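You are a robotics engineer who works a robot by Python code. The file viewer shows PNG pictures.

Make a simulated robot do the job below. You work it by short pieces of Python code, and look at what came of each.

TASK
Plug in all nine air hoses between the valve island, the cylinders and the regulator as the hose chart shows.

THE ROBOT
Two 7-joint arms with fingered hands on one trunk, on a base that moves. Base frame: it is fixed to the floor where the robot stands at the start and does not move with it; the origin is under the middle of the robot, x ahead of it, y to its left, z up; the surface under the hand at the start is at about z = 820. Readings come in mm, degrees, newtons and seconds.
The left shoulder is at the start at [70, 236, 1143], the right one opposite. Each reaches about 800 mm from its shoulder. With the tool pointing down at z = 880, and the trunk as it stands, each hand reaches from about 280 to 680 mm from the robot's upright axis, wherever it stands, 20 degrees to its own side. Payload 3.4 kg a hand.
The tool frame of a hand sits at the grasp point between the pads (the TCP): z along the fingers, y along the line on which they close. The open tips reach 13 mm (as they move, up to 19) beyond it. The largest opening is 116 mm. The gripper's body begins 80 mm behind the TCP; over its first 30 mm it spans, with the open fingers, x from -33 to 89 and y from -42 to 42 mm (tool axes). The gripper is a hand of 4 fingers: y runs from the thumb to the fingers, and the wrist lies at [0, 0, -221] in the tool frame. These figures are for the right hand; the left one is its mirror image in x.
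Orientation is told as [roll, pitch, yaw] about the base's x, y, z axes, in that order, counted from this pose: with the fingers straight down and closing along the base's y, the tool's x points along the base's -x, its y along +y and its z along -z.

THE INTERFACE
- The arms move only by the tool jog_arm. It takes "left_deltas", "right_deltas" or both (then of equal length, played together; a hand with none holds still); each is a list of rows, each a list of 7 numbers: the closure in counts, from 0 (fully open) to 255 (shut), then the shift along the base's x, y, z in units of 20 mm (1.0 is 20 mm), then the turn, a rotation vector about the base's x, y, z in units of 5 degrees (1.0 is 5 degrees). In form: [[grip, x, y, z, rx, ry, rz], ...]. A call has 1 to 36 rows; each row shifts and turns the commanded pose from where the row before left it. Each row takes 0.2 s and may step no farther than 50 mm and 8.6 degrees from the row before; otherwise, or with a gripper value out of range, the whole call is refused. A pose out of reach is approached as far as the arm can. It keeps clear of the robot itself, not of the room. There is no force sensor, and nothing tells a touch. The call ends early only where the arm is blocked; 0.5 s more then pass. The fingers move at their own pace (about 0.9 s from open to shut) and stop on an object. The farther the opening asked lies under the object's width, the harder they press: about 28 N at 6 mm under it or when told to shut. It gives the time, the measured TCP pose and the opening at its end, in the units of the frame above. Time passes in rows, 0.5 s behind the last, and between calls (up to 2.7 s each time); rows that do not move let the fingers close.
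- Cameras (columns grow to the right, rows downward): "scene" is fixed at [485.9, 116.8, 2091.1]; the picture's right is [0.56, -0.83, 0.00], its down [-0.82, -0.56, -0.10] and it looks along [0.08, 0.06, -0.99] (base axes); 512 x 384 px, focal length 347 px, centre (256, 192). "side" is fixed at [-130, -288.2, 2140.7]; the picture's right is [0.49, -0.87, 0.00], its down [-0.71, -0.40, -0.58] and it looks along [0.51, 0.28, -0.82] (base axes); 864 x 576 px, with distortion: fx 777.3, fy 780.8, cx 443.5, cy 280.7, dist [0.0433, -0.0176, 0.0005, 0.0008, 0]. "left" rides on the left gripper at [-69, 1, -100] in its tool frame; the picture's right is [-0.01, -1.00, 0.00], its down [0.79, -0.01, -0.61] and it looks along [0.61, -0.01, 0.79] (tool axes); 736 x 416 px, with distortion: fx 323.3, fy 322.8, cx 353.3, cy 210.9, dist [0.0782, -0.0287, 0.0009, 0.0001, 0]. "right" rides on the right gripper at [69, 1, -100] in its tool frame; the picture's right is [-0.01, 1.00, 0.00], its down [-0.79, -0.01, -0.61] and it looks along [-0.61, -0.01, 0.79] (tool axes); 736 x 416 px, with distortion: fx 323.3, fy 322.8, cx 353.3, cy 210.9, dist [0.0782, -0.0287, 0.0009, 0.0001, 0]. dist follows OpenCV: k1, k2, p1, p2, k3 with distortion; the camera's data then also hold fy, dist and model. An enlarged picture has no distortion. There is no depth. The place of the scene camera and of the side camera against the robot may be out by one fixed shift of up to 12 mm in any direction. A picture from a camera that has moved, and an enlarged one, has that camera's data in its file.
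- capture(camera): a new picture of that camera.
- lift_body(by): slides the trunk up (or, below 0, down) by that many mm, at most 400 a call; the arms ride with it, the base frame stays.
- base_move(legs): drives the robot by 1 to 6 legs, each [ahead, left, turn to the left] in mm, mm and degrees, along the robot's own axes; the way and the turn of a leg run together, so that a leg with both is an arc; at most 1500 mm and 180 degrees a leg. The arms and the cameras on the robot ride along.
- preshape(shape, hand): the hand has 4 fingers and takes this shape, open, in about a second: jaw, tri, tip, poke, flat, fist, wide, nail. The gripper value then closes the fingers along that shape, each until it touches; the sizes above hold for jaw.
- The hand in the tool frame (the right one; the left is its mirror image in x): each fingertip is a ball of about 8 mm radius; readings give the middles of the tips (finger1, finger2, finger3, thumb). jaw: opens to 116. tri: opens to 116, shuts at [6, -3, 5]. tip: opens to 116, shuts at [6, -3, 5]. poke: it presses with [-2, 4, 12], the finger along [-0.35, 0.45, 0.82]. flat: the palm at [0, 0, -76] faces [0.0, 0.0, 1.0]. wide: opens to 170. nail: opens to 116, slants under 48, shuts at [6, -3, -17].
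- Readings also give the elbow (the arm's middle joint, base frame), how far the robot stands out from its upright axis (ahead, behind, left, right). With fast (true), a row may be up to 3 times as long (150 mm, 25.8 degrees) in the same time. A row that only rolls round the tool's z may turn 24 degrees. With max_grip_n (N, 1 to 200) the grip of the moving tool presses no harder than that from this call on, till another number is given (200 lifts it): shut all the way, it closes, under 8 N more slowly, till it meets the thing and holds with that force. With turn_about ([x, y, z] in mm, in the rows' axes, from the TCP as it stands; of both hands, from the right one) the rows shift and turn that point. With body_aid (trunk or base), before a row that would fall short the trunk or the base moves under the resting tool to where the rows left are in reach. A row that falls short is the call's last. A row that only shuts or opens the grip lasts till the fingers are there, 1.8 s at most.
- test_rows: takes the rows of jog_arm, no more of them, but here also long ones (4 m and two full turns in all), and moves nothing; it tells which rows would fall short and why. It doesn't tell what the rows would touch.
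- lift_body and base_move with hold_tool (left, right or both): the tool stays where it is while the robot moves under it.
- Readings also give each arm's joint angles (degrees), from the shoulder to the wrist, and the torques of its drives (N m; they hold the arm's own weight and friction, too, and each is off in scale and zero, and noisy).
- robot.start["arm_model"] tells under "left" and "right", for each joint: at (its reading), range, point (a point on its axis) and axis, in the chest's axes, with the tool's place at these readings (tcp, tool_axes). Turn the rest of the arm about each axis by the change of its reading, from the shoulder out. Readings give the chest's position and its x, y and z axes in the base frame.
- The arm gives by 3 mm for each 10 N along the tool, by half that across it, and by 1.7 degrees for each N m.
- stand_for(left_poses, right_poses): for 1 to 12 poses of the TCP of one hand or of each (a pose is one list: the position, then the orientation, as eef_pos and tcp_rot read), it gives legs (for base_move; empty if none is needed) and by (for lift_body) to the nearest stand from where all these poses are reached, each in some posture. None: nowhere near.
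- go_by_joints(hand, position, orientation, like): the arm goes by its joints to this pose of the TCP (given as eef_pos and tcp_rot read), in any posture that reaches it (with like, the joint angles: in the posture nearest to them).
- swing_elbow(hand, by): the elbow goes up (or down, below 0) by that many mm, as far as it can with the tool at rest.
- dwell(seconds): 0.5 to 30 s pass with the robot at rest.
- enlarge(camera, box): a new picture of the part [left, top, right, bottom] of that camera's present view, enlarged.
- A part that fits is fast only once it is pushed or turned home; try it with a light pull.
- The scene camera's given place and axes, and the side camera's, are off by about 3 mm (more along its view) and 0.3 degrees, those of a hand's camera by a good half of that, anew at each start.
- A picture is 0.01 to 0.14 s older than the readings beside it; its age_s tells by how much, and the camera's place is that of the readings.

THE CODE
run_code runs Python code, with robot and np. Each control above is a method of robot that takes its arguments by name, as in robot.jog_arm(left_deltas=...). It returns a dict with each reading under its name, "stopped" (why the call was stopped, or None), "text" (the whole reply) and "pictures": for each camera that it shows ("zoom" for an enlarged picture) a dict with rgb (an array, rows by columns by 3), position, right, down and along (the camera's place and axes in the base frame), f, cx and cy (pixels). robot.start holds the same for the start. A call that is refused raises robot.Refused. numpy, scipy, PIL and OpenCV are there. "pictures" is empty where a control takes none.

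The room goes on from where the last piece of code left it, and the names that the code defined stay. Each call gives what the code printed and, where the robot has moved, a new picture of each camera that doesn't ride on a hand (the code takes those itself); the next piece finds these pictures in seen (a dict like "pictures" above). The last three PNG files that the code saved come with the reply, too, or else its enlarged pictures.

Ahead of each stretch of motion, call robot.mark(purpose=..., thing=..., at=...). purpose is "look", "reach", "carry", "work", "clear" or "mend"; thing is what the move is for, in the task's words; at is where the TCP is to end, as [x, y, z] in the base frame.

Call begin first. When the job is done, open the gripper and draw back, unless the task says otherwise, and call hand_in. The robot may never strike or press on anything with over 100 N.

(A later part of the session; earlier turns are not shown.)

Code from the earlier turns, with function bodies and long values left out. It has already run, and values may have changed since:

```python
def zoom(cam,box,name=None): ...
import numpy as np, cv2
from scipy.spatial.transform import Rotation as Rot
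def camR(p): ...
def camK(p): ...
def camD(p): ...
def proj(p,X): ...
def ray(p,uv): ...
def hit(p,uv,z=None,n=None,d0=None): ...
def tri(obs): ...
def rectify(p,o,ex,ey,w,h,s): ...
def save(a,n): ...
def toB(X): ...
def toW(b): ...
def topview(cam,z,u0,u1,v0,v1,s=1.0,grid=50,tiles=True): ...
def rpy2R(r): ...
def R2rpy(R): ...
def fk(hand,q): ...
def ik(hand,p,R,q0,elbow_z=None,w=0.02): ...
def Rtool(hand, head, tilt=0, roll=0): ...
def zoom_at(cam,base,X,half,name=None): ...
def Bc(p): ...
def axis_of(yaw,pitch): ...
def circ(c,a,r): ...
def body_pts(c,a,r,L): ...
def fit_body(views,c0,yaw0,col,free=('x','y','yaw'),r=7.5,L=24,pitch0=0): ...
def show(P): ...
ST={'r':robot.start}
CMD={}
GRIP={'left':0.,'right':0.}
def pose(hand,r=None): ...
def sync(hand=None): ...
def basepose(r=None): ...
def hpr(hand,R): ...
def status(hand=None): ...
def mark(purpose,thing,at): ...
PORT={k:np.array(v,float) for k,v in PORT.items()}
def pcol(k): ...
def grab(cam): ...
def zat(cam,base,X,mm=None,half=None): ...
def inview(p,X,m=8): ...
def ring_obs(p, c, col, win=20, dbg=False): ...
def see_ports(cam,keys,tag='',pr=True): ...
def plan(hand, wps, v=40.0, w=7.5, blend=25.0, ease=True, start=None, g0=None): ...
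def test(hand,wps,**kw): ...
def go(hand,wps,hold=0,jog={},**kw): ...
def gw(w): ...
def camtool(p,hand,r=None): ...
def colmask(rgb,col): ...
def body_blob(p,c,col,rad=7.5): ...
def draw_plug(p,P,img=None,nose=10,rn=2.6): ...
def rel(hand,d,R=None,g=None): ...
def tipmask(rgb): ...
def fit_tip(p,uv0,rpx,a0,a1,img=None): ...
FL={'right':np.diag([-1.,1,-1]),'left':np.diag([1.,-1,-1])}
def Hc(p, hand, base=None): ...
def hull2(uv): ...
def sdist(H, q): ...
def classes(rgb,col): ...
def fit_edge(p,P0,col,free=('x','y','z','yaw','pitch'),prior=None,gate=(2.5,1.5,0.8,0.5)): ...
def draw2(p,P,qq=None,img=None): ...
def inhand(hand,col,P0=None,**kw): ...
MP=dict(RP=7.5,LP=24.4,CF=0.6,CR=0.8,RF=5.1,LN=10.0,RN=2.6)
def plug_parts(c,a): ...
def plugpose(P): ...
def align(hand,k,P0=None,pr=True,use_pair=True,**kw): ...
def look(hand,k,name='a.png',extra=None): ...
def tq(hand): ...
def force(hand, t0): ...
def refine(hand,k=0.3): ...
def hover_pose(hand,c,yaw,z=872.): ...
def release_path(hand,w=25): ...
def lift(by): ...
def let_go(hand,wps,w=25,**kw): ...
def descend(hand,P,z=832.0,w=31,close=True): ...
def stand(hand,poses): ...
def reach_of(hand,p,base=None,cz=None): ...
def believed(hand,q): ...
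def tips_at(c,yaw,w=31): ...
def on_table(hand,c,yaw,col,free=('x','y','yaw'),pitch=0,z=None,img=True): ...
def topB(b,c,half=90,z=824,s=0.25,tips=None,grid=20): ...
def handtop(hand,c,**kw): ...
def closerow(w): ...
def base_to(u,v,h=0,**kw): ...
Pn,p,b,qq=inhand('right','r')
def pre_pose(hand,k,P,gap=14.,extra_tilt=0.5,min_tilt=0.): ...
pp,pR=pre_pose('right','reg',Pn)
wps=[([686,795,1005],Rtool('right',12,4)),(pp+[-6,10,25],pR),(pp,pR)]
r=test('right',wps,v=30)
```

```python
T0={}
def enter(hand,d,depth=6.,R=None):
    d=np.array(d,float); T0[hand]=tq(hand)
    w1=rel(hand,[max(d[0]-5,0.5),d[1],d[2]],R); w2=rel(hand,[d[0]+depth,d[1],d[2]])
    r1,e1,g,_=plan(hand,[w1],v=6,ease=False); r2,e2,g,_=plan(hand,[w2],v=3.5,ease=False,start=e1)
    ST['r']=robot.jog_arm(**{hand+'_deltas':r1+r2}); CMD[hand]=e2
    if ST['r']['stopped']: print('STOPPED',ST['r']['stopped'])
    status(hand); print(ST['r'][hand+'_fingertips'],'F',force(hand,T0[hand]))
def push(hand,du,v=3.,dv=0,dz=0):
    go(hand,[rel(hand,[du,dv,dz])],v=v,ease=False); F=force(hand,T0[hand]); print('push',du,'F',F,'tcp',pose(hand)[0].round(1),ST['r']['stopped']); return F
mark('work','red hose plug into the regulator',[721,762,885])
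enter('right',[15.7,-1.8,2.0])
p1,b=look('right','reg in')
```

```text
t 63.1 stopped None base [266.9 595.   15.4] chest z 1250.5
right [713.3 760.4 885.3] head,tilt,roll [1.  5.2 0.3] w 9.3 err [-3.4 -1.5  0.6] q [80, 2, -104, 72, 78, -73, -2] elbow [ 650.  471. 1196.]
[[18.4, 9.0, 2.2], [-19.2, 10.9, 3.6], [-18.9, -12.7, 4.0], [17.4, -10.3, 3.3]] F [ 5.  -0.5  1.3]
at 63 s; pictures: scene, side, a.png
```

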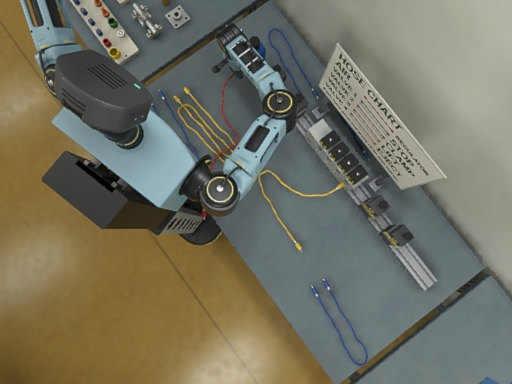

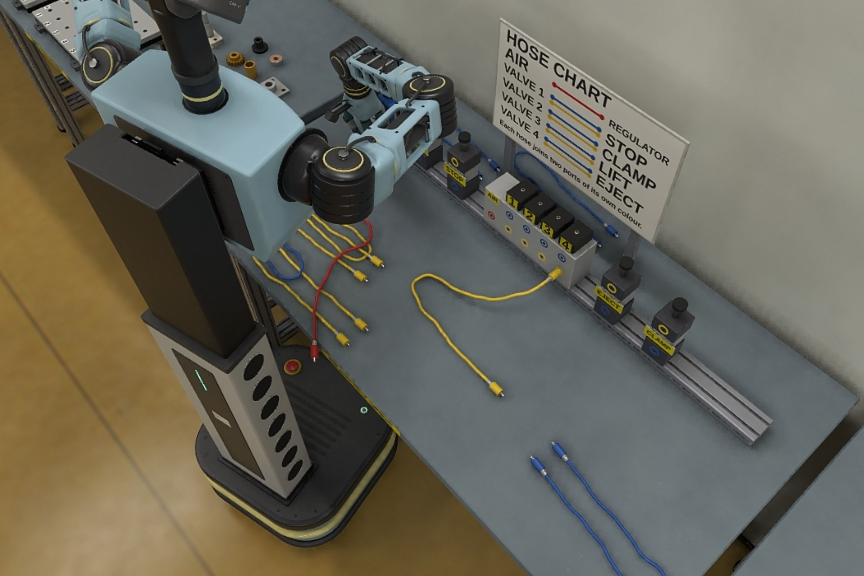

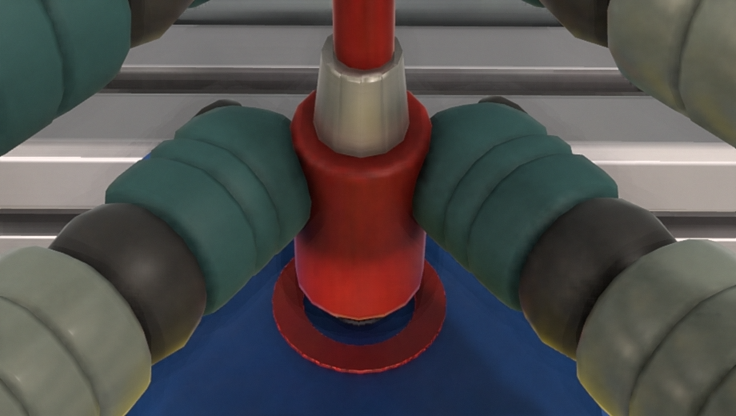

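```python
F=push('right',12,dz=-0.3)
p2,b=look('right','reg home',extra=p1['rgb']); print(ST['r']['right_fingertips'])
```

```text
push 12 F [15.1  1.6  1.2] tcp [722.1 760.7 884.3] None
[[18.4, 9.0, 2.2], [-19.2, 10.9, 3.6], [-18.9, -12.7, 4.0], [17.4, -10.3, 3.3]]
at 64 s; pictures: scene, side, a.png
```

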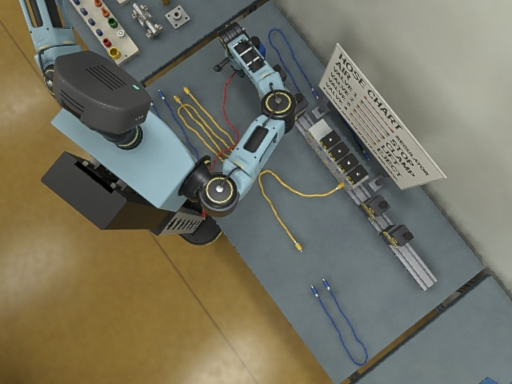

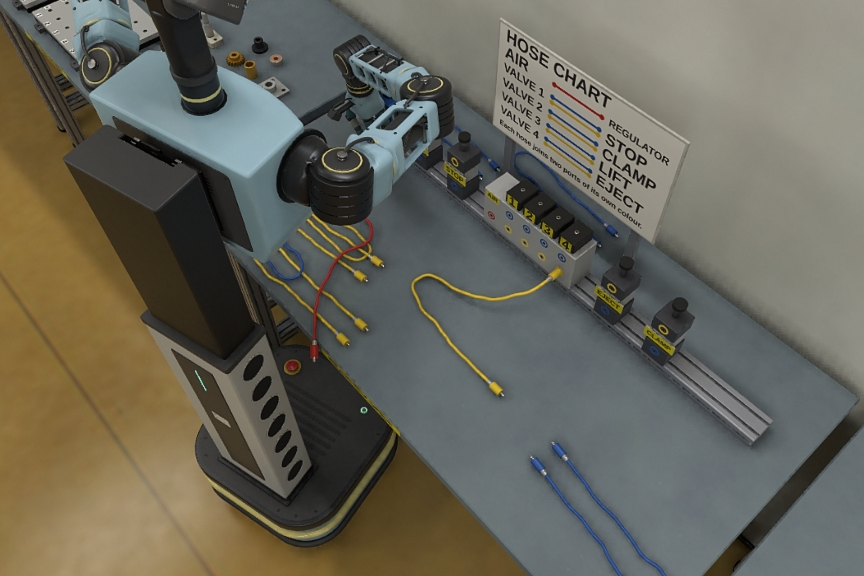

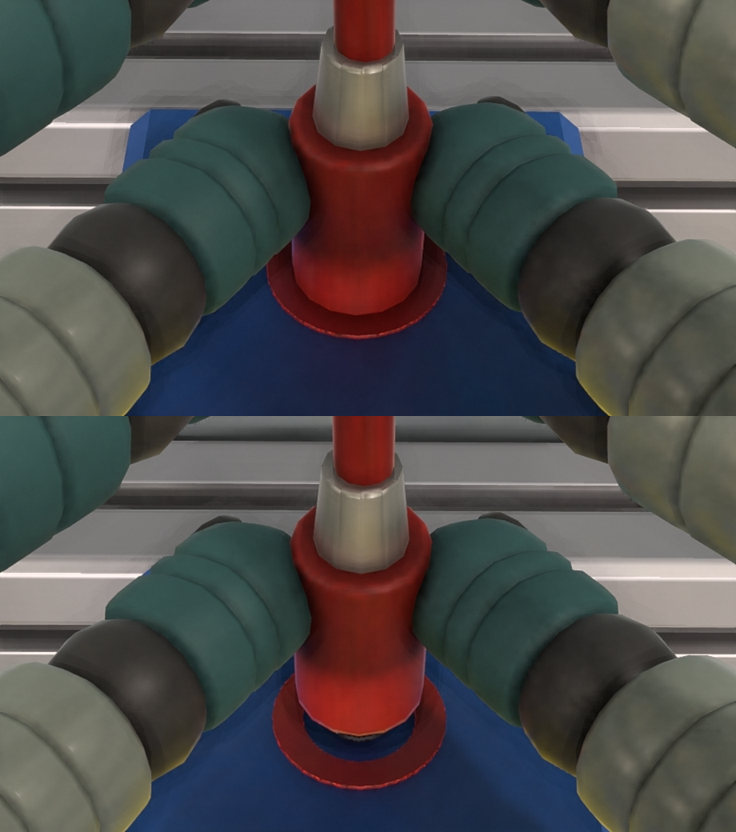

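```python
F=push('right',-8.5,v=4.5)
p3,b=look('right','reg pull',extra=p2['rgb'])
sd=grab('side'); sc=grab('scene')
c0,e=tri([(sd,(314,352)),(sc,(204,214))]); print(c0,e)
ps=zat('side',sd,c0,half=60); pc=zat('scene',sc,c0,half=42)
save(np.hstack([ps['rgb'],cv2.resize(pc['rgb'],(768,576))]),'b.png')
```

```text
push -8.5 F [ 2.4 -0.3  2.1] tcp [719.4 760.  885.2] None
[295.83017582 421.90098665 820.24447539] [2.189007375901886, 2.189007375901765]
at 65 s; pictures: scene, side, a.png, b.png
```

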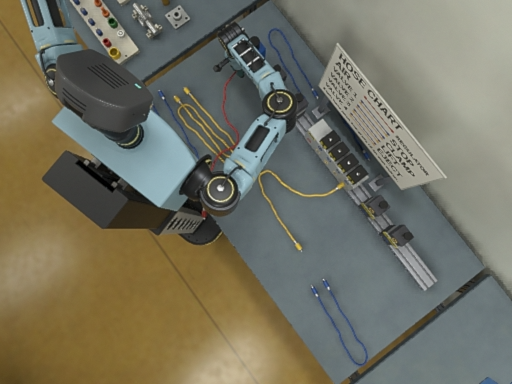

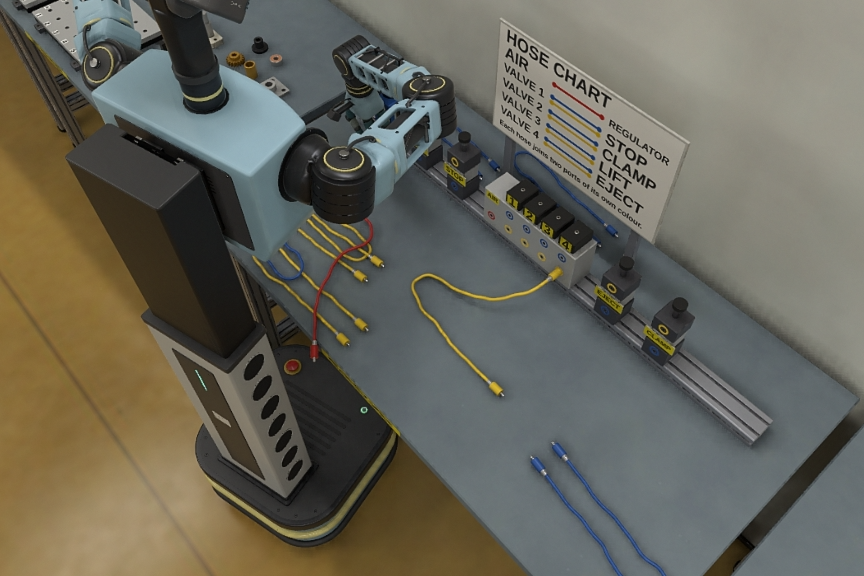

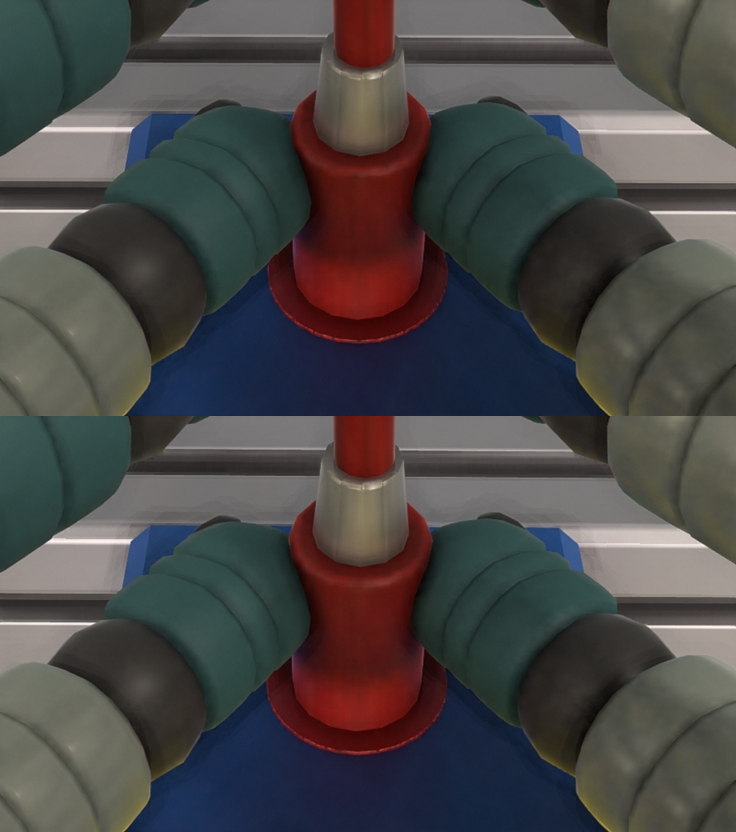

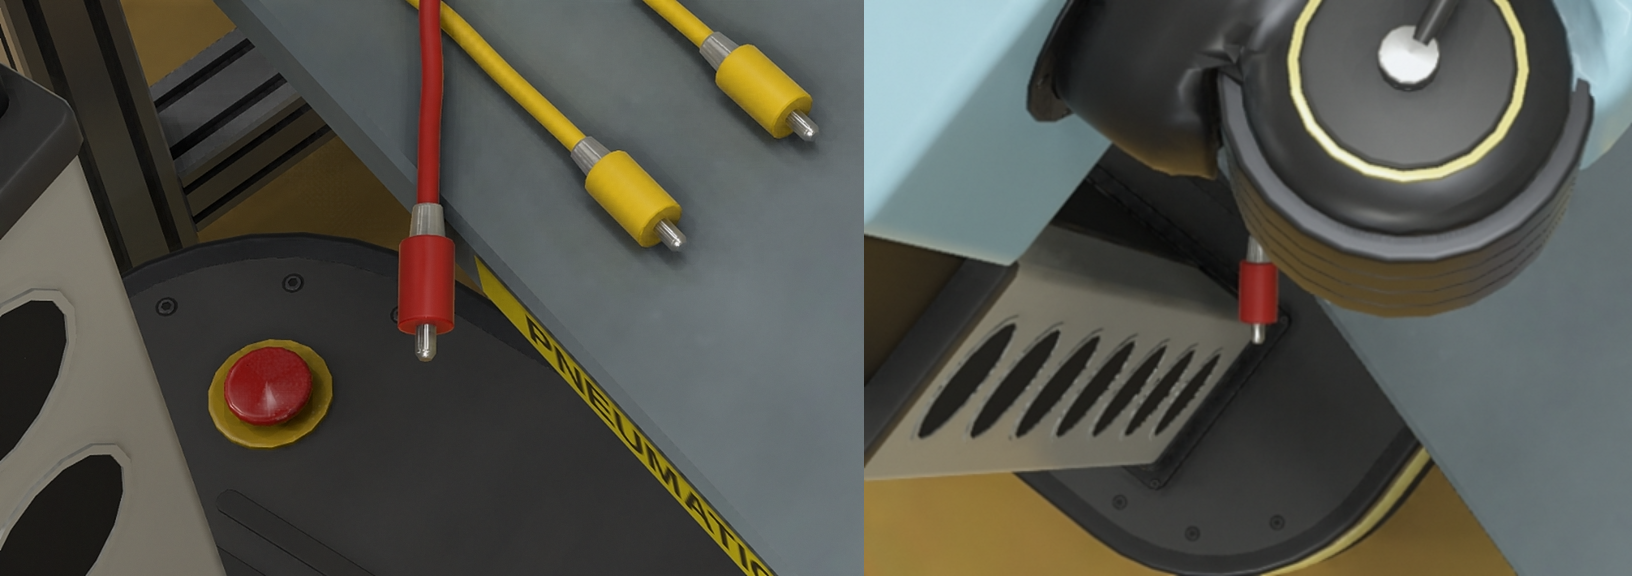

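```python
F=push('right',-4.2,v=4.5)
p3,b=look('right','reg pull')
Pr=fit_body([ps,pc],c0,-130,'r',('x','y','z','yaw','pitch'),r=7.5,L=23.7); print(show(Pr))
Pr1=fit_body([ps],[296,422,820],-130,'r',('x','y','yaw'),r=7.5,L=23.7,pitch0=Pr['pitch']); print(show(Pr1))
cy=np.array([353,402,828.]); pcy=zat('scene',sc,cy,half=42)
print(show(fit_body([ps],cy,-88,'y',('x','y','yaw'),r=7.5,L=23.7)))
for bs in[(40,560,0),(20,600,0),(60,500,0),(0,640,0),(60,420,0)]:
    print(bs,reach_of('right',[312,441,870],bs),reach_of('right',[312,441,825],bs))
```

```text
push -4.2 F [-5.3 -1.3  1.4] tcp [719.7 761.2 884.8] None
{'x': 296.04, 'y': 422.07, 'z': 821.38, 'yaw': -129.45, 'pitch': 8.78, 'r': 7.5, 'L': 23.7, 'rms': 1.53}
{'x': 295.27, 'y': 424.0, 'z': 820.0, 'yaw': -126.88, 'pitch': 8.78, 'r': 7.5, 'L': 23.7, 'rms': 0.55}
{'x': 351.31, 'y': 403.97, 'z': 828.0, 'yaw': -89.23, 'pitch': 0.0, 'r': 7.5, 'L': 23.7, 'rms': 0.11}
(40, 560, 0) 284 312
(20, 600, 0) 286 313
(60, 500, 0) 301 327
(0, 640, 0) 294 321
(60, 420, 0) 354 377
at 66 s; pictures: scene, side, a.png
```

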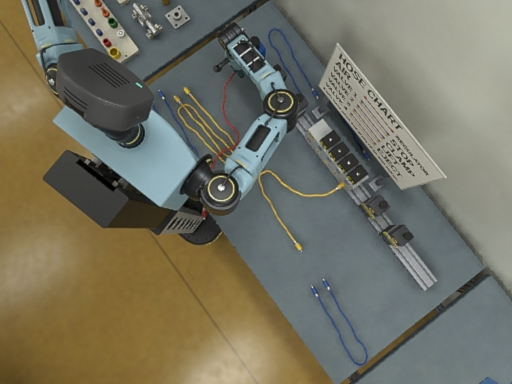

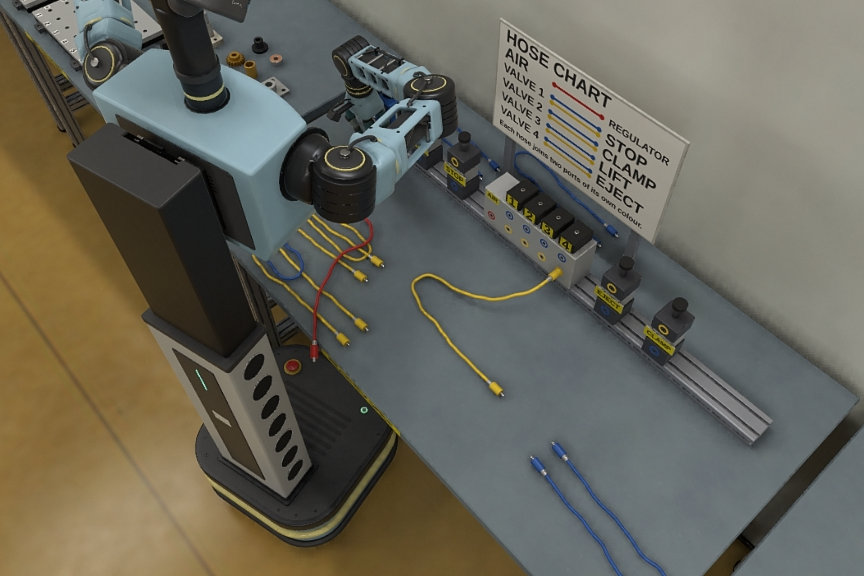

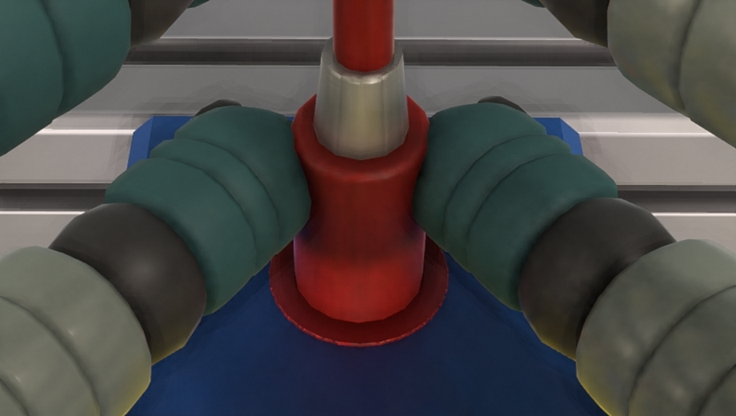

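```python
def in_other_base(p,R,btarget):
    # where the hand must be now so that it arrives at (p,R) after the base went to btarget
    b=basepose(); Rz=Rot.from_euler('z',b[2]-btarget[2],degrees=True).as_matrix()
    return Rz@(np.array(p,float)-[btarget[0],btarget[1],0])+[b[0],b[1],0],Rz@R
BT=(10,590,0)
pn,Rn=in_other_base([322,445,925],Rtool('right',-129,-5,0),BT); print(pn)
p0,Rc=CMD['right']
wps=[(p0+[-8,0,20],Rc,gw(27)),(p0+[-60,-15,55],Rc),(pn,Rn,gw(30))]
r=test('right',wps,v=40)
if 'every row' in r['text']:
    mark('clear','red hose plug',pn)
    let_go('right',wps,v=40,blend=15)
    mark('reach','red hose plug',[322,445,925])
    base_to(*BT); status()
    b=believed('right',grab('right')); save(b['rgb'],'a.png')
```

```text
[606.41557237 538.14392879 925.        ]
19 rows: every row is in reach
right fingertips at the last pose, as now bent (base frame): [[768.0, 317.0, 924.0], [743.0, 288.0, 920.0], [726.0, 304.0, 919.0], [753.0, 329.0, 923.0]]
t 73.8 stopped None base [1.500e+01 5.784e+02 2.000e-01] chest z 1255.1
left [ 484.8  875.  1290.7] head,tilt,roll [-179.8    0.2    0. ] w 115.8 err [1.1 3.2 0.3] q [128, 48, -97, 80, -68, 115, -55] elbow [ 245. 1007. 1374.]
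right [328.7 443.7 924. ] head,tilt,roll [-128.7   -4.7    0.3] w 29.7 err [ 0.9  2.1 -0.8] q [75, 56, -100, 137, 65, -77, 123] elbow [ 254.  136. 1204.]
at 74 s; pictures: scene, side, a.png
```

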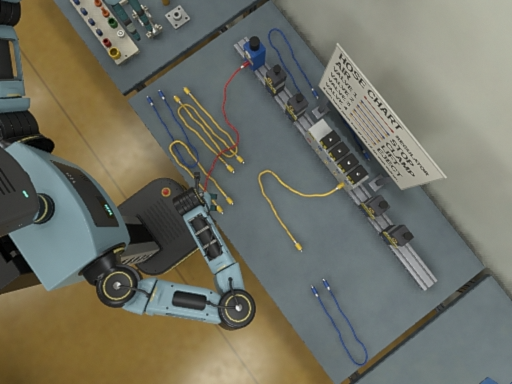

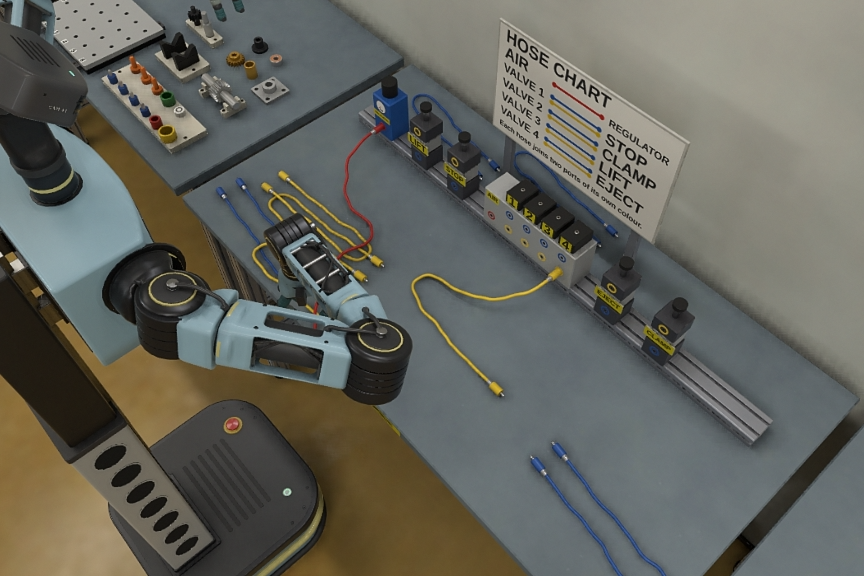

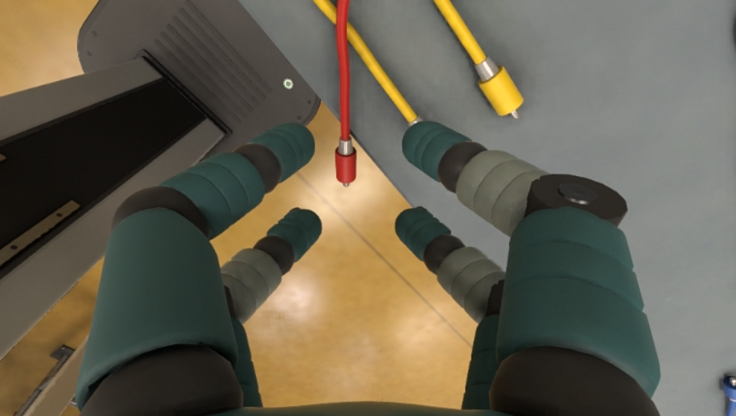

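```python
b=believed('right',grab('right'))
ph1=believed('right',zat('right',b,np.array([297,422,821.]),mm=45))
py=believed('right',zat('right',b,np.array([401,405,828.]),mm=45))
Ph=fit_body([py],[401,405,828],-87,'y',('x','y','yaw'),r=7.5,L=23.7); Ps=fit_body([ps],[401,405,828],-87,'y',('x','y','yaw'),r=7.5,L=23.7); print(show(Ph),show(Ps))
SOFF=np.array([Ph['x']-Ps['x'],Ph['y']-Ps['y'],0]); print(SOFF)
ps2=dict(ps); ps2['position']=ps['position']+SOFF
for pit in(-20,0):
    Pr=fit_body([ps2,ph1],[297,422,821],-129,'r',('x','y','z','yaw','pitch'),r=7.5,L=23.7,pitch0=pit); print(show(Pr))
Pe,qq=fit_edge(ph1,{k:Pr[k] for k in('x','y','z','yaw','pitch')},'r'); print(show(Pe))
Pe2,qq2=fit_edge(ps2,{k:Pr[k] for k in('x','y','z','yaw','pitch')},'r',free=('x','y','yaw','pitch')); print(show(Pe2))
save(np.hstack([draw2(ph1,Pe,qq),draw2(ps2,Pe)[100:516,250:650]]),'a.png')
save(topB(b,[320,440],half=70,z=820.5,s=0.2,grid=10),'b.png')
```

```text
{'x': 403.3, 'y': 399.68, 'z': 828.0, 'yaw': -86.64, 'pitch': 0.0, 'r': 7.5, 'L': 23.7, 'rms': 0.13} {'x': 399.18, 'y': 407.24, 'z': 828.0, 'yaw': -87.15, 'pitch': 0.0, 'r': 7.5, 'L': 23.7, 'rms': 0.11}
[ 4.12026723 -7.5589834   0.        ]
{'x': 299.63, 'y': 418.08, 'z': 817.16, 'yaw': -129.59, 'pitch': -18.46, 'r': 7.5, 'L': 23.7, 'rms': 0.43}
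{'x': 299.63, 'y': 418.08, 'z': 817.16, 'yaw': -129.59, 'pitch': -18.46, 'r': 7.5, 'L': 23.7, 'rms': 0.43}
{'x': 298.79, 'y': 417.83, 'z': 814.89, 'yaw': -129.47, 'pitch': -13.59, 'rms': 0.1, 'n': 313.0}
{'x': 300.05, 'y': 418.31, 'z': 817.16, 'yaw': -129.99, 'pitch': -12.68, 'rms': 0.2, 'n': 131.0}
at 74 s; pictures: a.png, b.png
```

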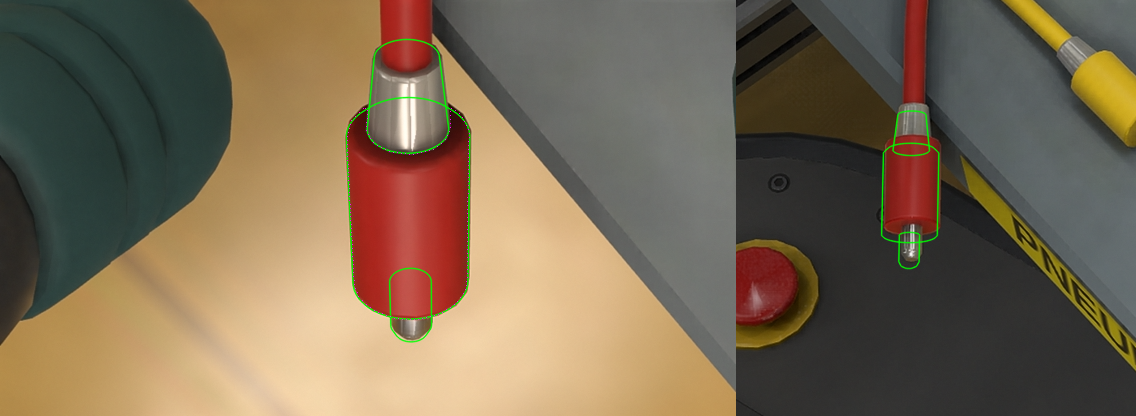

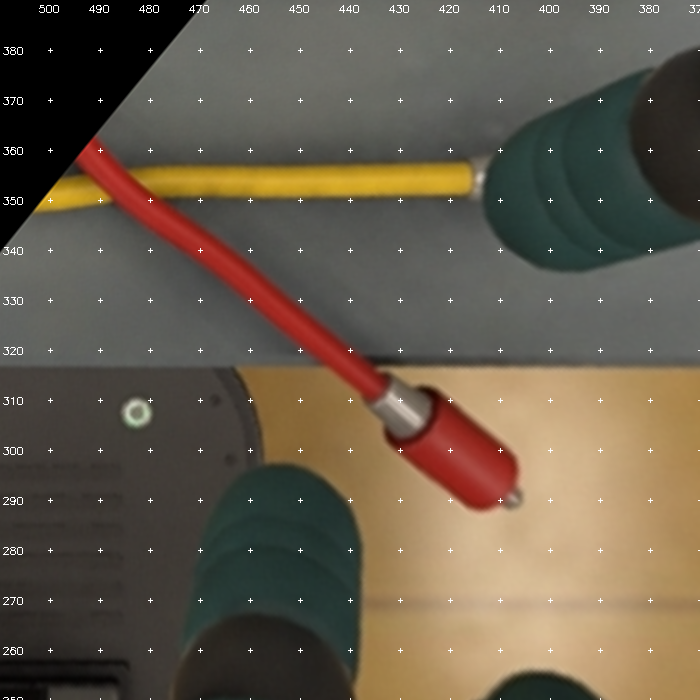

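```python
Rh=Rtool('right',-128,-13,0); g=np.array([323,445,828.9])-Rh@FL['right']@np.array([19,0,-5.]); print(g)
mark('mend','red hose',g)
t0=tq('right')
wps=[(g+[0,0,30],Rh,gw(24)),(g,Rh)]
r=test('right',wps,v=22)
if 'every row' in r['text']:
    go('right',wps,v=22,blend=8); status('right'); print(force('right',t0))
    b=grab('right'); save(b['rgb'],'a.png')
```

```text
[333.70529163 458.70214844 838.04592036]
6 rows: every row is in reach
right fingertips at the last pose, as now bent (base frame): [[494.0, 319.0, 838.0], [463.0, 299.0, 829.0], [438.0, 337.0, 830.0], [469.0, 357.0, 837.0]]
t 75.6 stopped None base [1.500e+01 5.784e+02 2.000e-01] chest z 1254.2
right [333.  461.  837.5] head,tilt,roll [-128.2  -12.6    0.2] w 23.4 err [-0.7  2.3 -0.5] q [64, 54, -107, 128, 44, -62, 125] elbow [ 243.  144. 1168.]
[-1.3  0.7 -0.9]
at 76 s; pictures: scene, side, a.png
```

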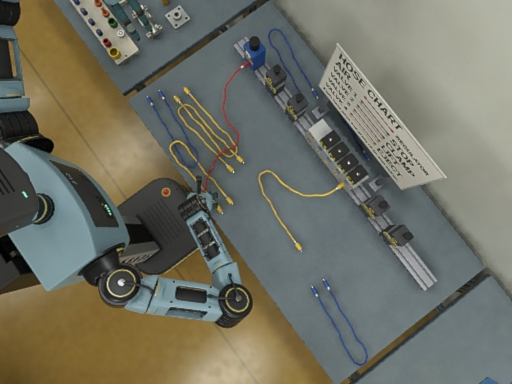

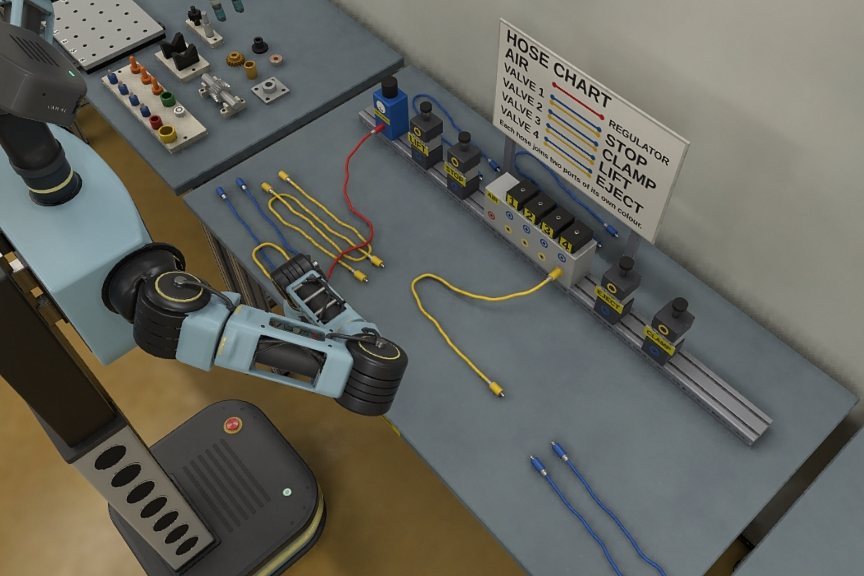

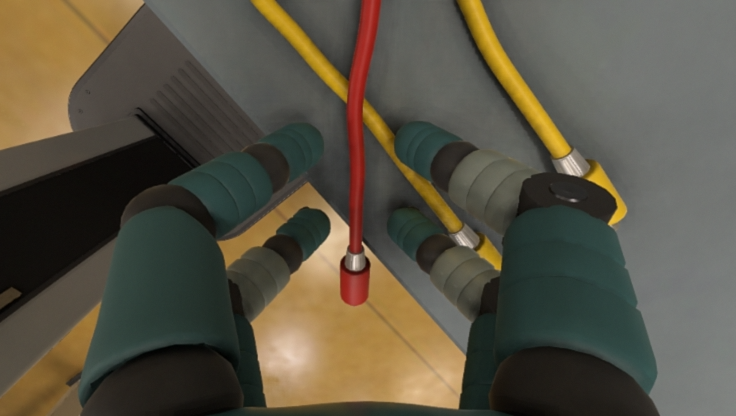

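```python
ST['r']=robot.jog_arm(right_deltas=[[255.,0,0,0,0,0,0]],max_grip_n=14); GRIP['right']=255.
print(ST['r']['right_fingertips']); b1=grab('right')
mark('mend','red hose plug',[600,480,840])
go('right',[rel('right',[2,0,12]),rel('right',[25,0,50],Rtool('right',-122,-10,0))],v=16)
status('right'); print(ST['r']['right_fingertips']); b2=grab('right')
save(np.vstack([b1['rgb'],b2['rgb']]),'a.png')
```

```text
[[19.3, 7.2, 7.0], [-18.9, 7.8, 6.7], [-19.3, -8.1, 7.3], [17.2, -5.4, 6.8]]
t 79.3 stopped None base [1.500e+01 5.784e+02 2.000e-01] chest z 1255.0
right [357.4 461.5 886.6] head,tilt,roll [-122.1   -9.8    0.4] w 0.0 err [-1.3  2.8 -1.4] q [71, 53, -102, 129, 59, -68, 114] elbow [ 260.  143. 1191.]
[[19.0, 5.3, 7.2], [-18.5, 6.8, 6.3], [-18.6, -6.3, 6.0], [17.1, -4.1, 6.0]]
at 80 s; pictures: scene, side, a.png
```

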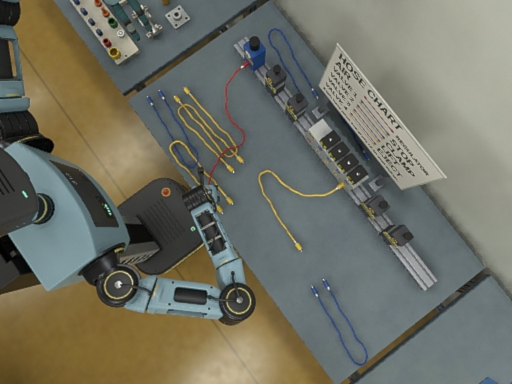

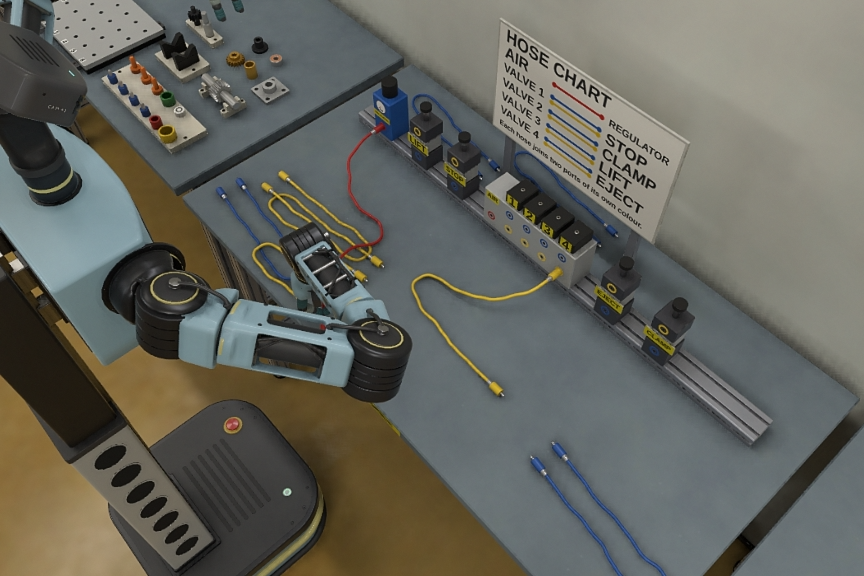

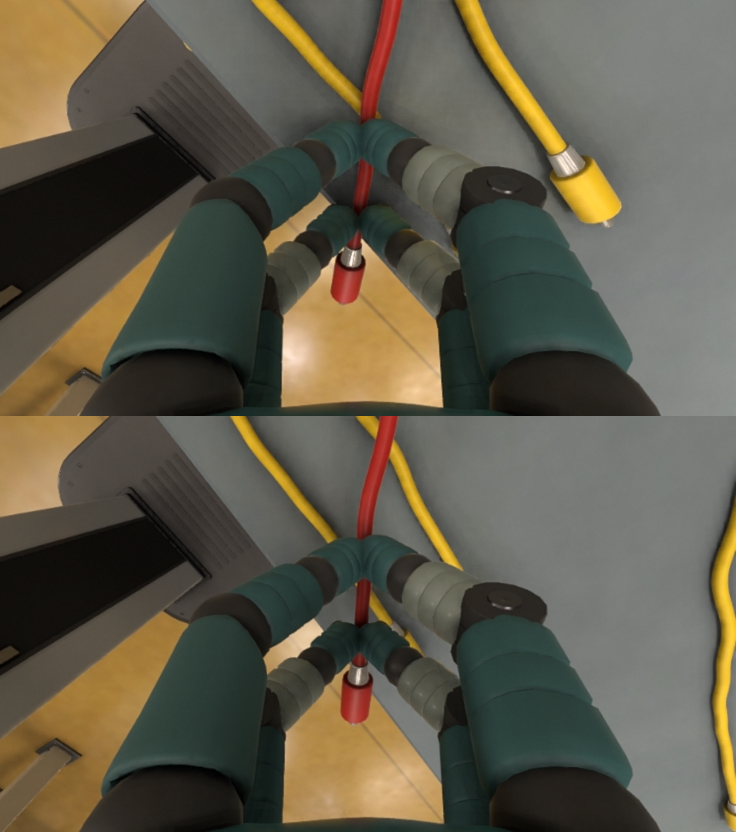

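```python
go('right',[([395,480,985],Rtool('right',-65,-8,0))],v=32)
base_to(150,550,0); status('right')
Rh=Rtool('right',-48,-6,0); g=np.array([598,480,839.])
wps=[(g+[-5,0,60],Rh),(g,Rh)]
r=test('right',wps,v=26)
if 'every row' in r['text']:
    go('right',wps,v=26,blend=15); status('right'); print(refine('right'))
    b=grab('right'); save(b['rgb'],'a.png')
```

```text
t 86.6 stopped None base [ 1.458e+02  5.528e+02 -4.000e-01] chest z 1257.0
right [527.4 450.6 984.2] head,tilt,roll [-65.5  -8.    0.3] w 0.0 err [ 0.6  0.1 -0.5] q [86, 46, -95, 120, 88, -78, 49] elbow [ 426.  141. 1237.]
8 rows: every row is in reach
right fingertips at the last pose, as now bent (base frame): [[720.0, 279.0, 833.0], [736.0, 245.0, 831.0], [725.0, 240.0, 830.0], [711.0, 274.0, 834.0]]
t 89.8 stopped None base [ 1.458e+02  5.528e+02 -4.000e-01] chest z 1256.5
right [599.9 479.3 838.7] head,tilt,roll [-48.   -6.2   0. ] w 0.0 err [ 1.9 -0.7 -0.3] q [73, 26, -102, 85, 81, -67, 19] elbow [ 460.  220. 1175.]
[ 0.9  0.1 -0.7]
at 91 s; pictures: scene, side, a.png
```

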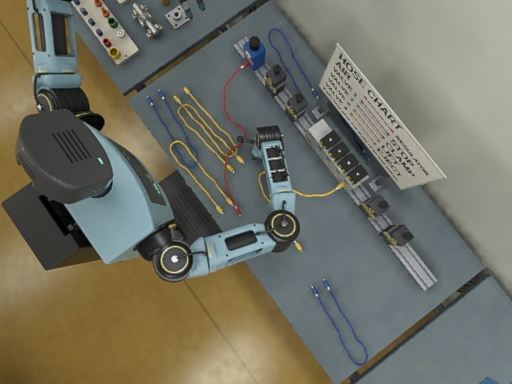

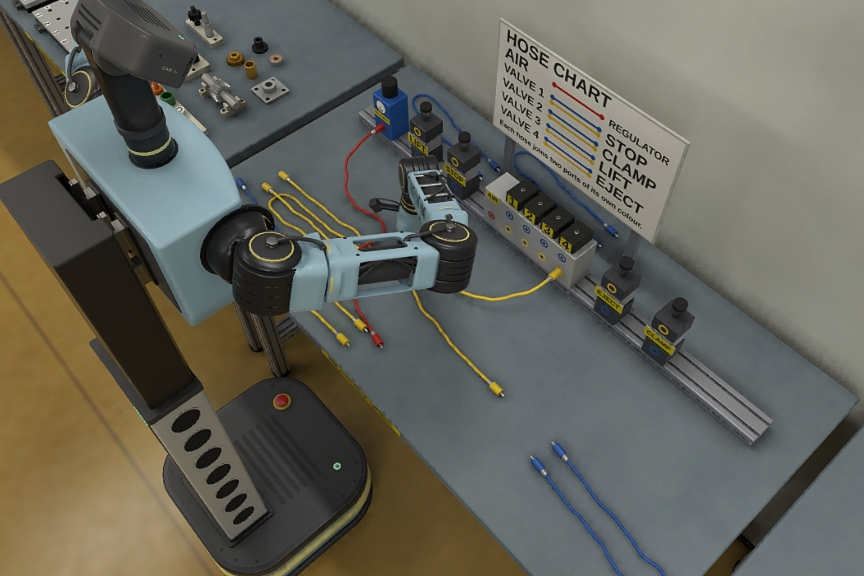

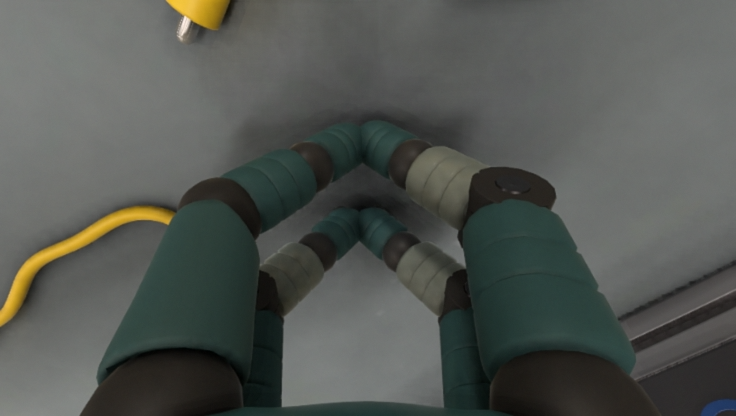

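```python
save(topview('scene',828,300,800,150,950,0.7,tiles=4),'b.png')
sc=grab('scene'); sd=grab('side')
c=hit(sd,(376,340),z=828); print(c)
pc=zat('scene',sc,c+[0,20,0],half=42); ps=zat('side',sd,c+[0,20,0],half=60)
print(show(fit_body([pc],c,-105,'r',('x','y','yaw'),r=7.5,L=23.7)),show(fit_body([ps],c,-105,'r',('x','y','yaw'),r=7.5,L=23.7)))
Pq=fit_body([pc],c,-105,'r',('x','y','yaw'),r=7.5,L=23.7)
save(topB(pc,c+[0,20,0],half=80,z=828,s=0.25,tips=tips_at([Pq['x'],Pq['y']],Pq['yaw'],28)),'a.png'); save(ps['rgb'],'c.png')
```

```text
[398.69491492 359.55182336 828.        ]
{'x': 402.9, 'y': 353.57, 'z': 828.0, 'yaw': -101.56, 'pitch': 0.0, 'r': 7.5, 'L': 23.7, 'rms': 0.42} {'x': 400.46, 'y': 357.31, 'z': 828.0, 'yaw': -101.74, 'pitch': 0.0, 'r': 7.5, 'L': 23.7, 'rms': 0.17}
at 98 s; pictures: b.png, a.png, c.png
```

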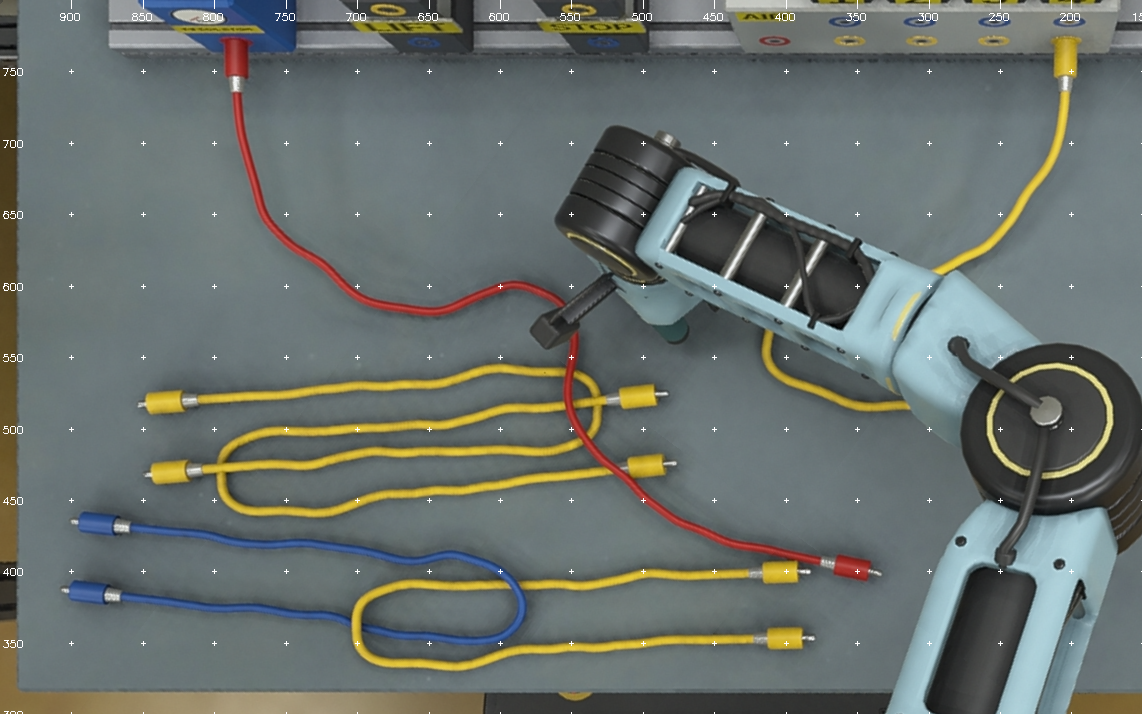

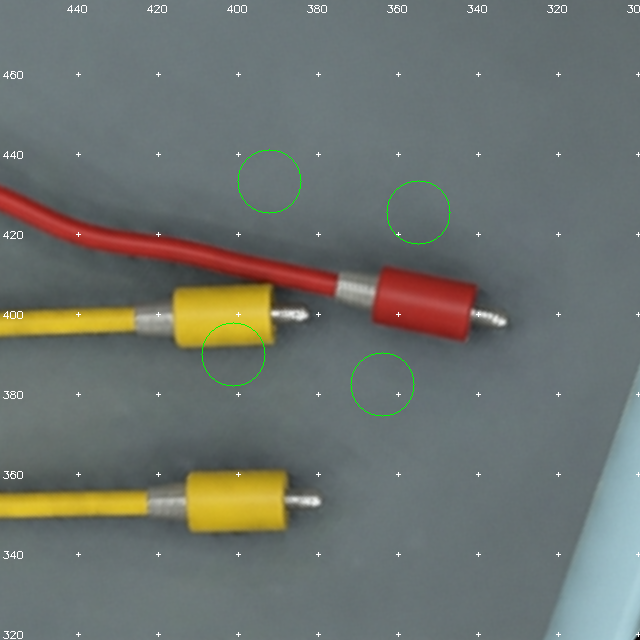

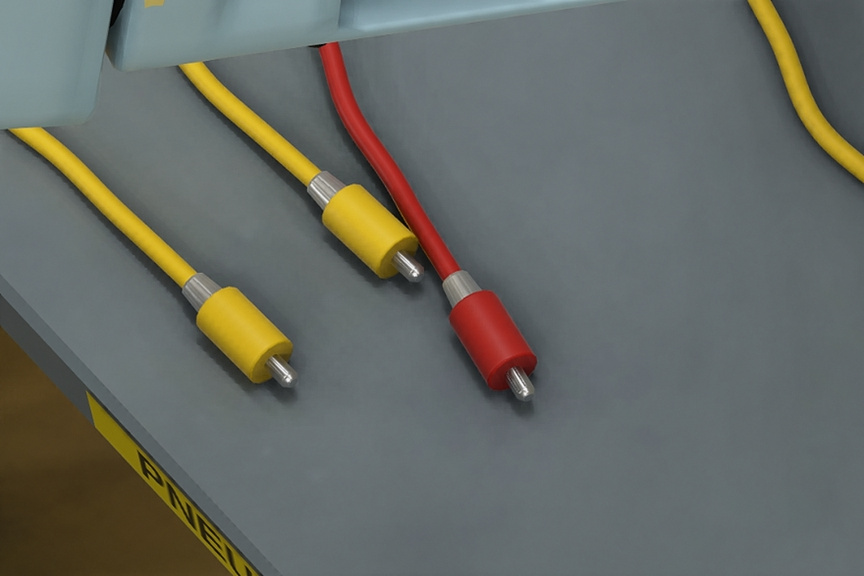

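```python
yw=-101.6; c=np.array([402.5,354.5,0]); Rh=Rtool('right',yw,0,0); g=c+17*axis_of(yw,0); g[2]=858
mark('mend','red hose plug',[g[0],g[1],834])
p0,Rc=CMD['right']
wps=[(p0+[-15,-10,40],Rtool('right',-55,-3),gw(12)),(g+[30,20,18],Rh,gw(30)),(g,Rh)]
r=test('right',wps,v=34)
if 'every row' in r['text']:
    go('right',wps,v=34,blend=14); status('right'); print(refine('right',0.4))
    P=on_table('right',c,yw,'r')
```

```text
10 rows: every row is in reach
right fingertips at the last pose, as now bent (base frame): [[503.0, 202.0, 853.0], [483.0, 170.0, 853.0], [474.0, 175.0, 853.0], [494.0, 207.0, 854.0]]
t 100.7 stopped None base [ 1.458e+02  5.528e+02 -4.000e-01] chest z 1253.9
right [398.8 336.6 855.9] head,tilt,roll [-1.015e+02  1.000e-01  3.000e-01] w 29.5 err [-0.2 -1.3 -2.1] q [67, 71, -112, 140, 49, -70, 90] elbow [ 318.   67. 1202.]
[-0.8 -0.5 -1.6]
plug {'x': 403.57, 'y': 354.06, 'z': 828.0, 'yaw': -101.77, 'pitch': 0.0, 'rms': 0.15, 'n': 330.0} free z,pitch 829.6 0.5
at 101 s; pictures: scene, side, a.png
```

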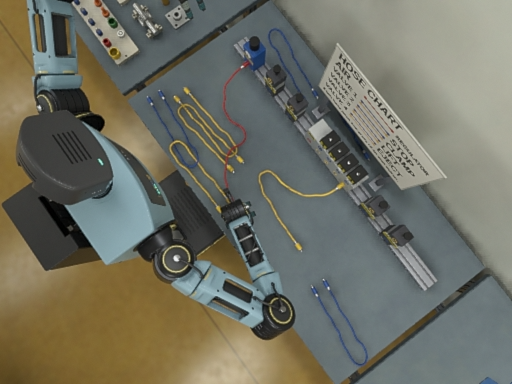

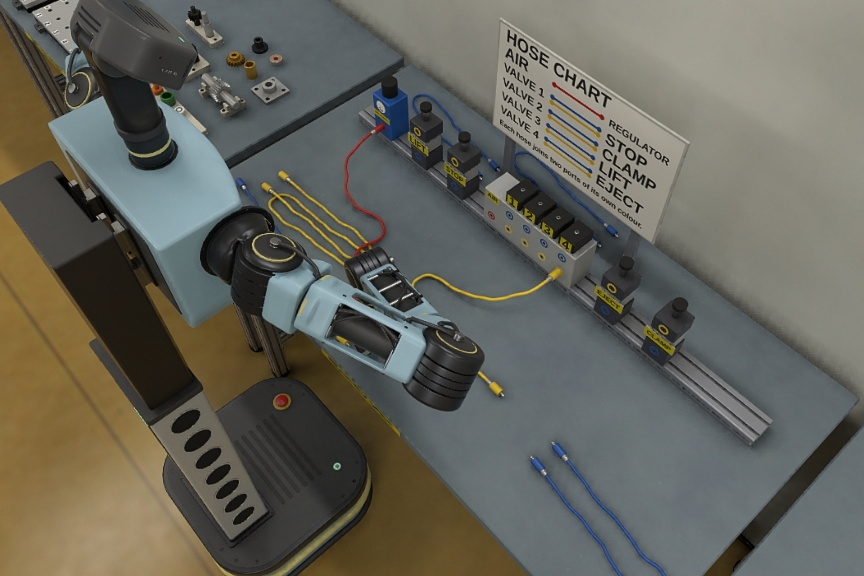

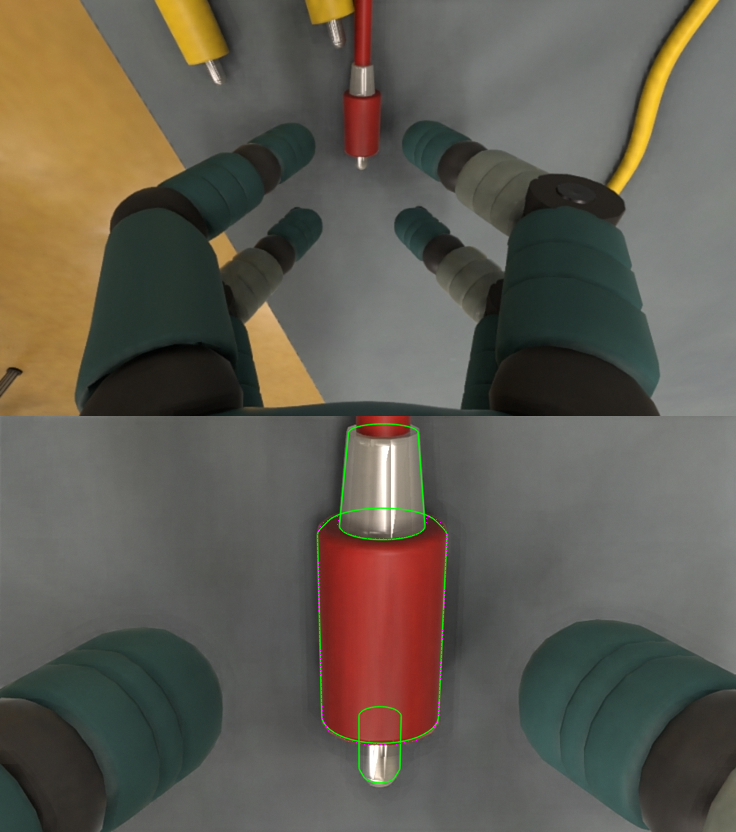

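```python
CMD['right'][0][2]-=0.7
yw=P['yaw']; c=np.array([P['x'],P['y'],0]); Rh=Rtool('right',yw,0,0); g=c+18*axis_of(yw,0); g[2]=834.6
rows,e,_,_=plan('right',[(g,Rh)],v=14); rows+=[[255.,0,0,0,0,0,0]]
ST['r']=robot.jog_arm(right_deltas=rows,max_grip_n=10); CMD['right']=e; GRIP['right']=255.
print(ST['r']['right_fingertips'])
yw2=-95.; c2=np.array([443,350,0.]); R2=Rtool('right',yw2,0,0); g2=c2+18*axis_of(yw2,0); g2[2]=835.0
go('right',[((g+g2)/2+[0,0,5],None),(g2,R2)],v=15,blend=8)
g3,R3=hover_pose('right',c2,yw2,836.0)
let_go('right',[(g3,R3)],w=32,v=16)
status('right'); print(refine('right',0.3))
P=on_table('right',c2,yw2,'r')
```

```text
[[18.8, 12.2, 5.3], [-17.9, 7.5, 3.8], [-19.6, -4.9, 4.3], [17.6, -14.4, 4.3]]
t 107.2 stopped None base [ 1.458e+02  5.528e+02 -4.000e-01] chest z 1257.4
right [446.9 375.4 839.1] head,tilt,roll [-95.3   0.1   0.1] w 31.7 err [1.8 0.5 3.1] q [67, 56, -109, 128, 54, -70, 86] elbow [ 375.  106. 1184.]
[1.9 0.3 2.9]
plug {'x': 439.79, 'y': 351.93, 'z': 828.0, 'yaw': -85.55, 'pitch': 0.0, 'rms': 0.12, 'n': 315.0} free z,pitch 827.2 -0.0
at 107 s; pictures: scene, side, a.png
```

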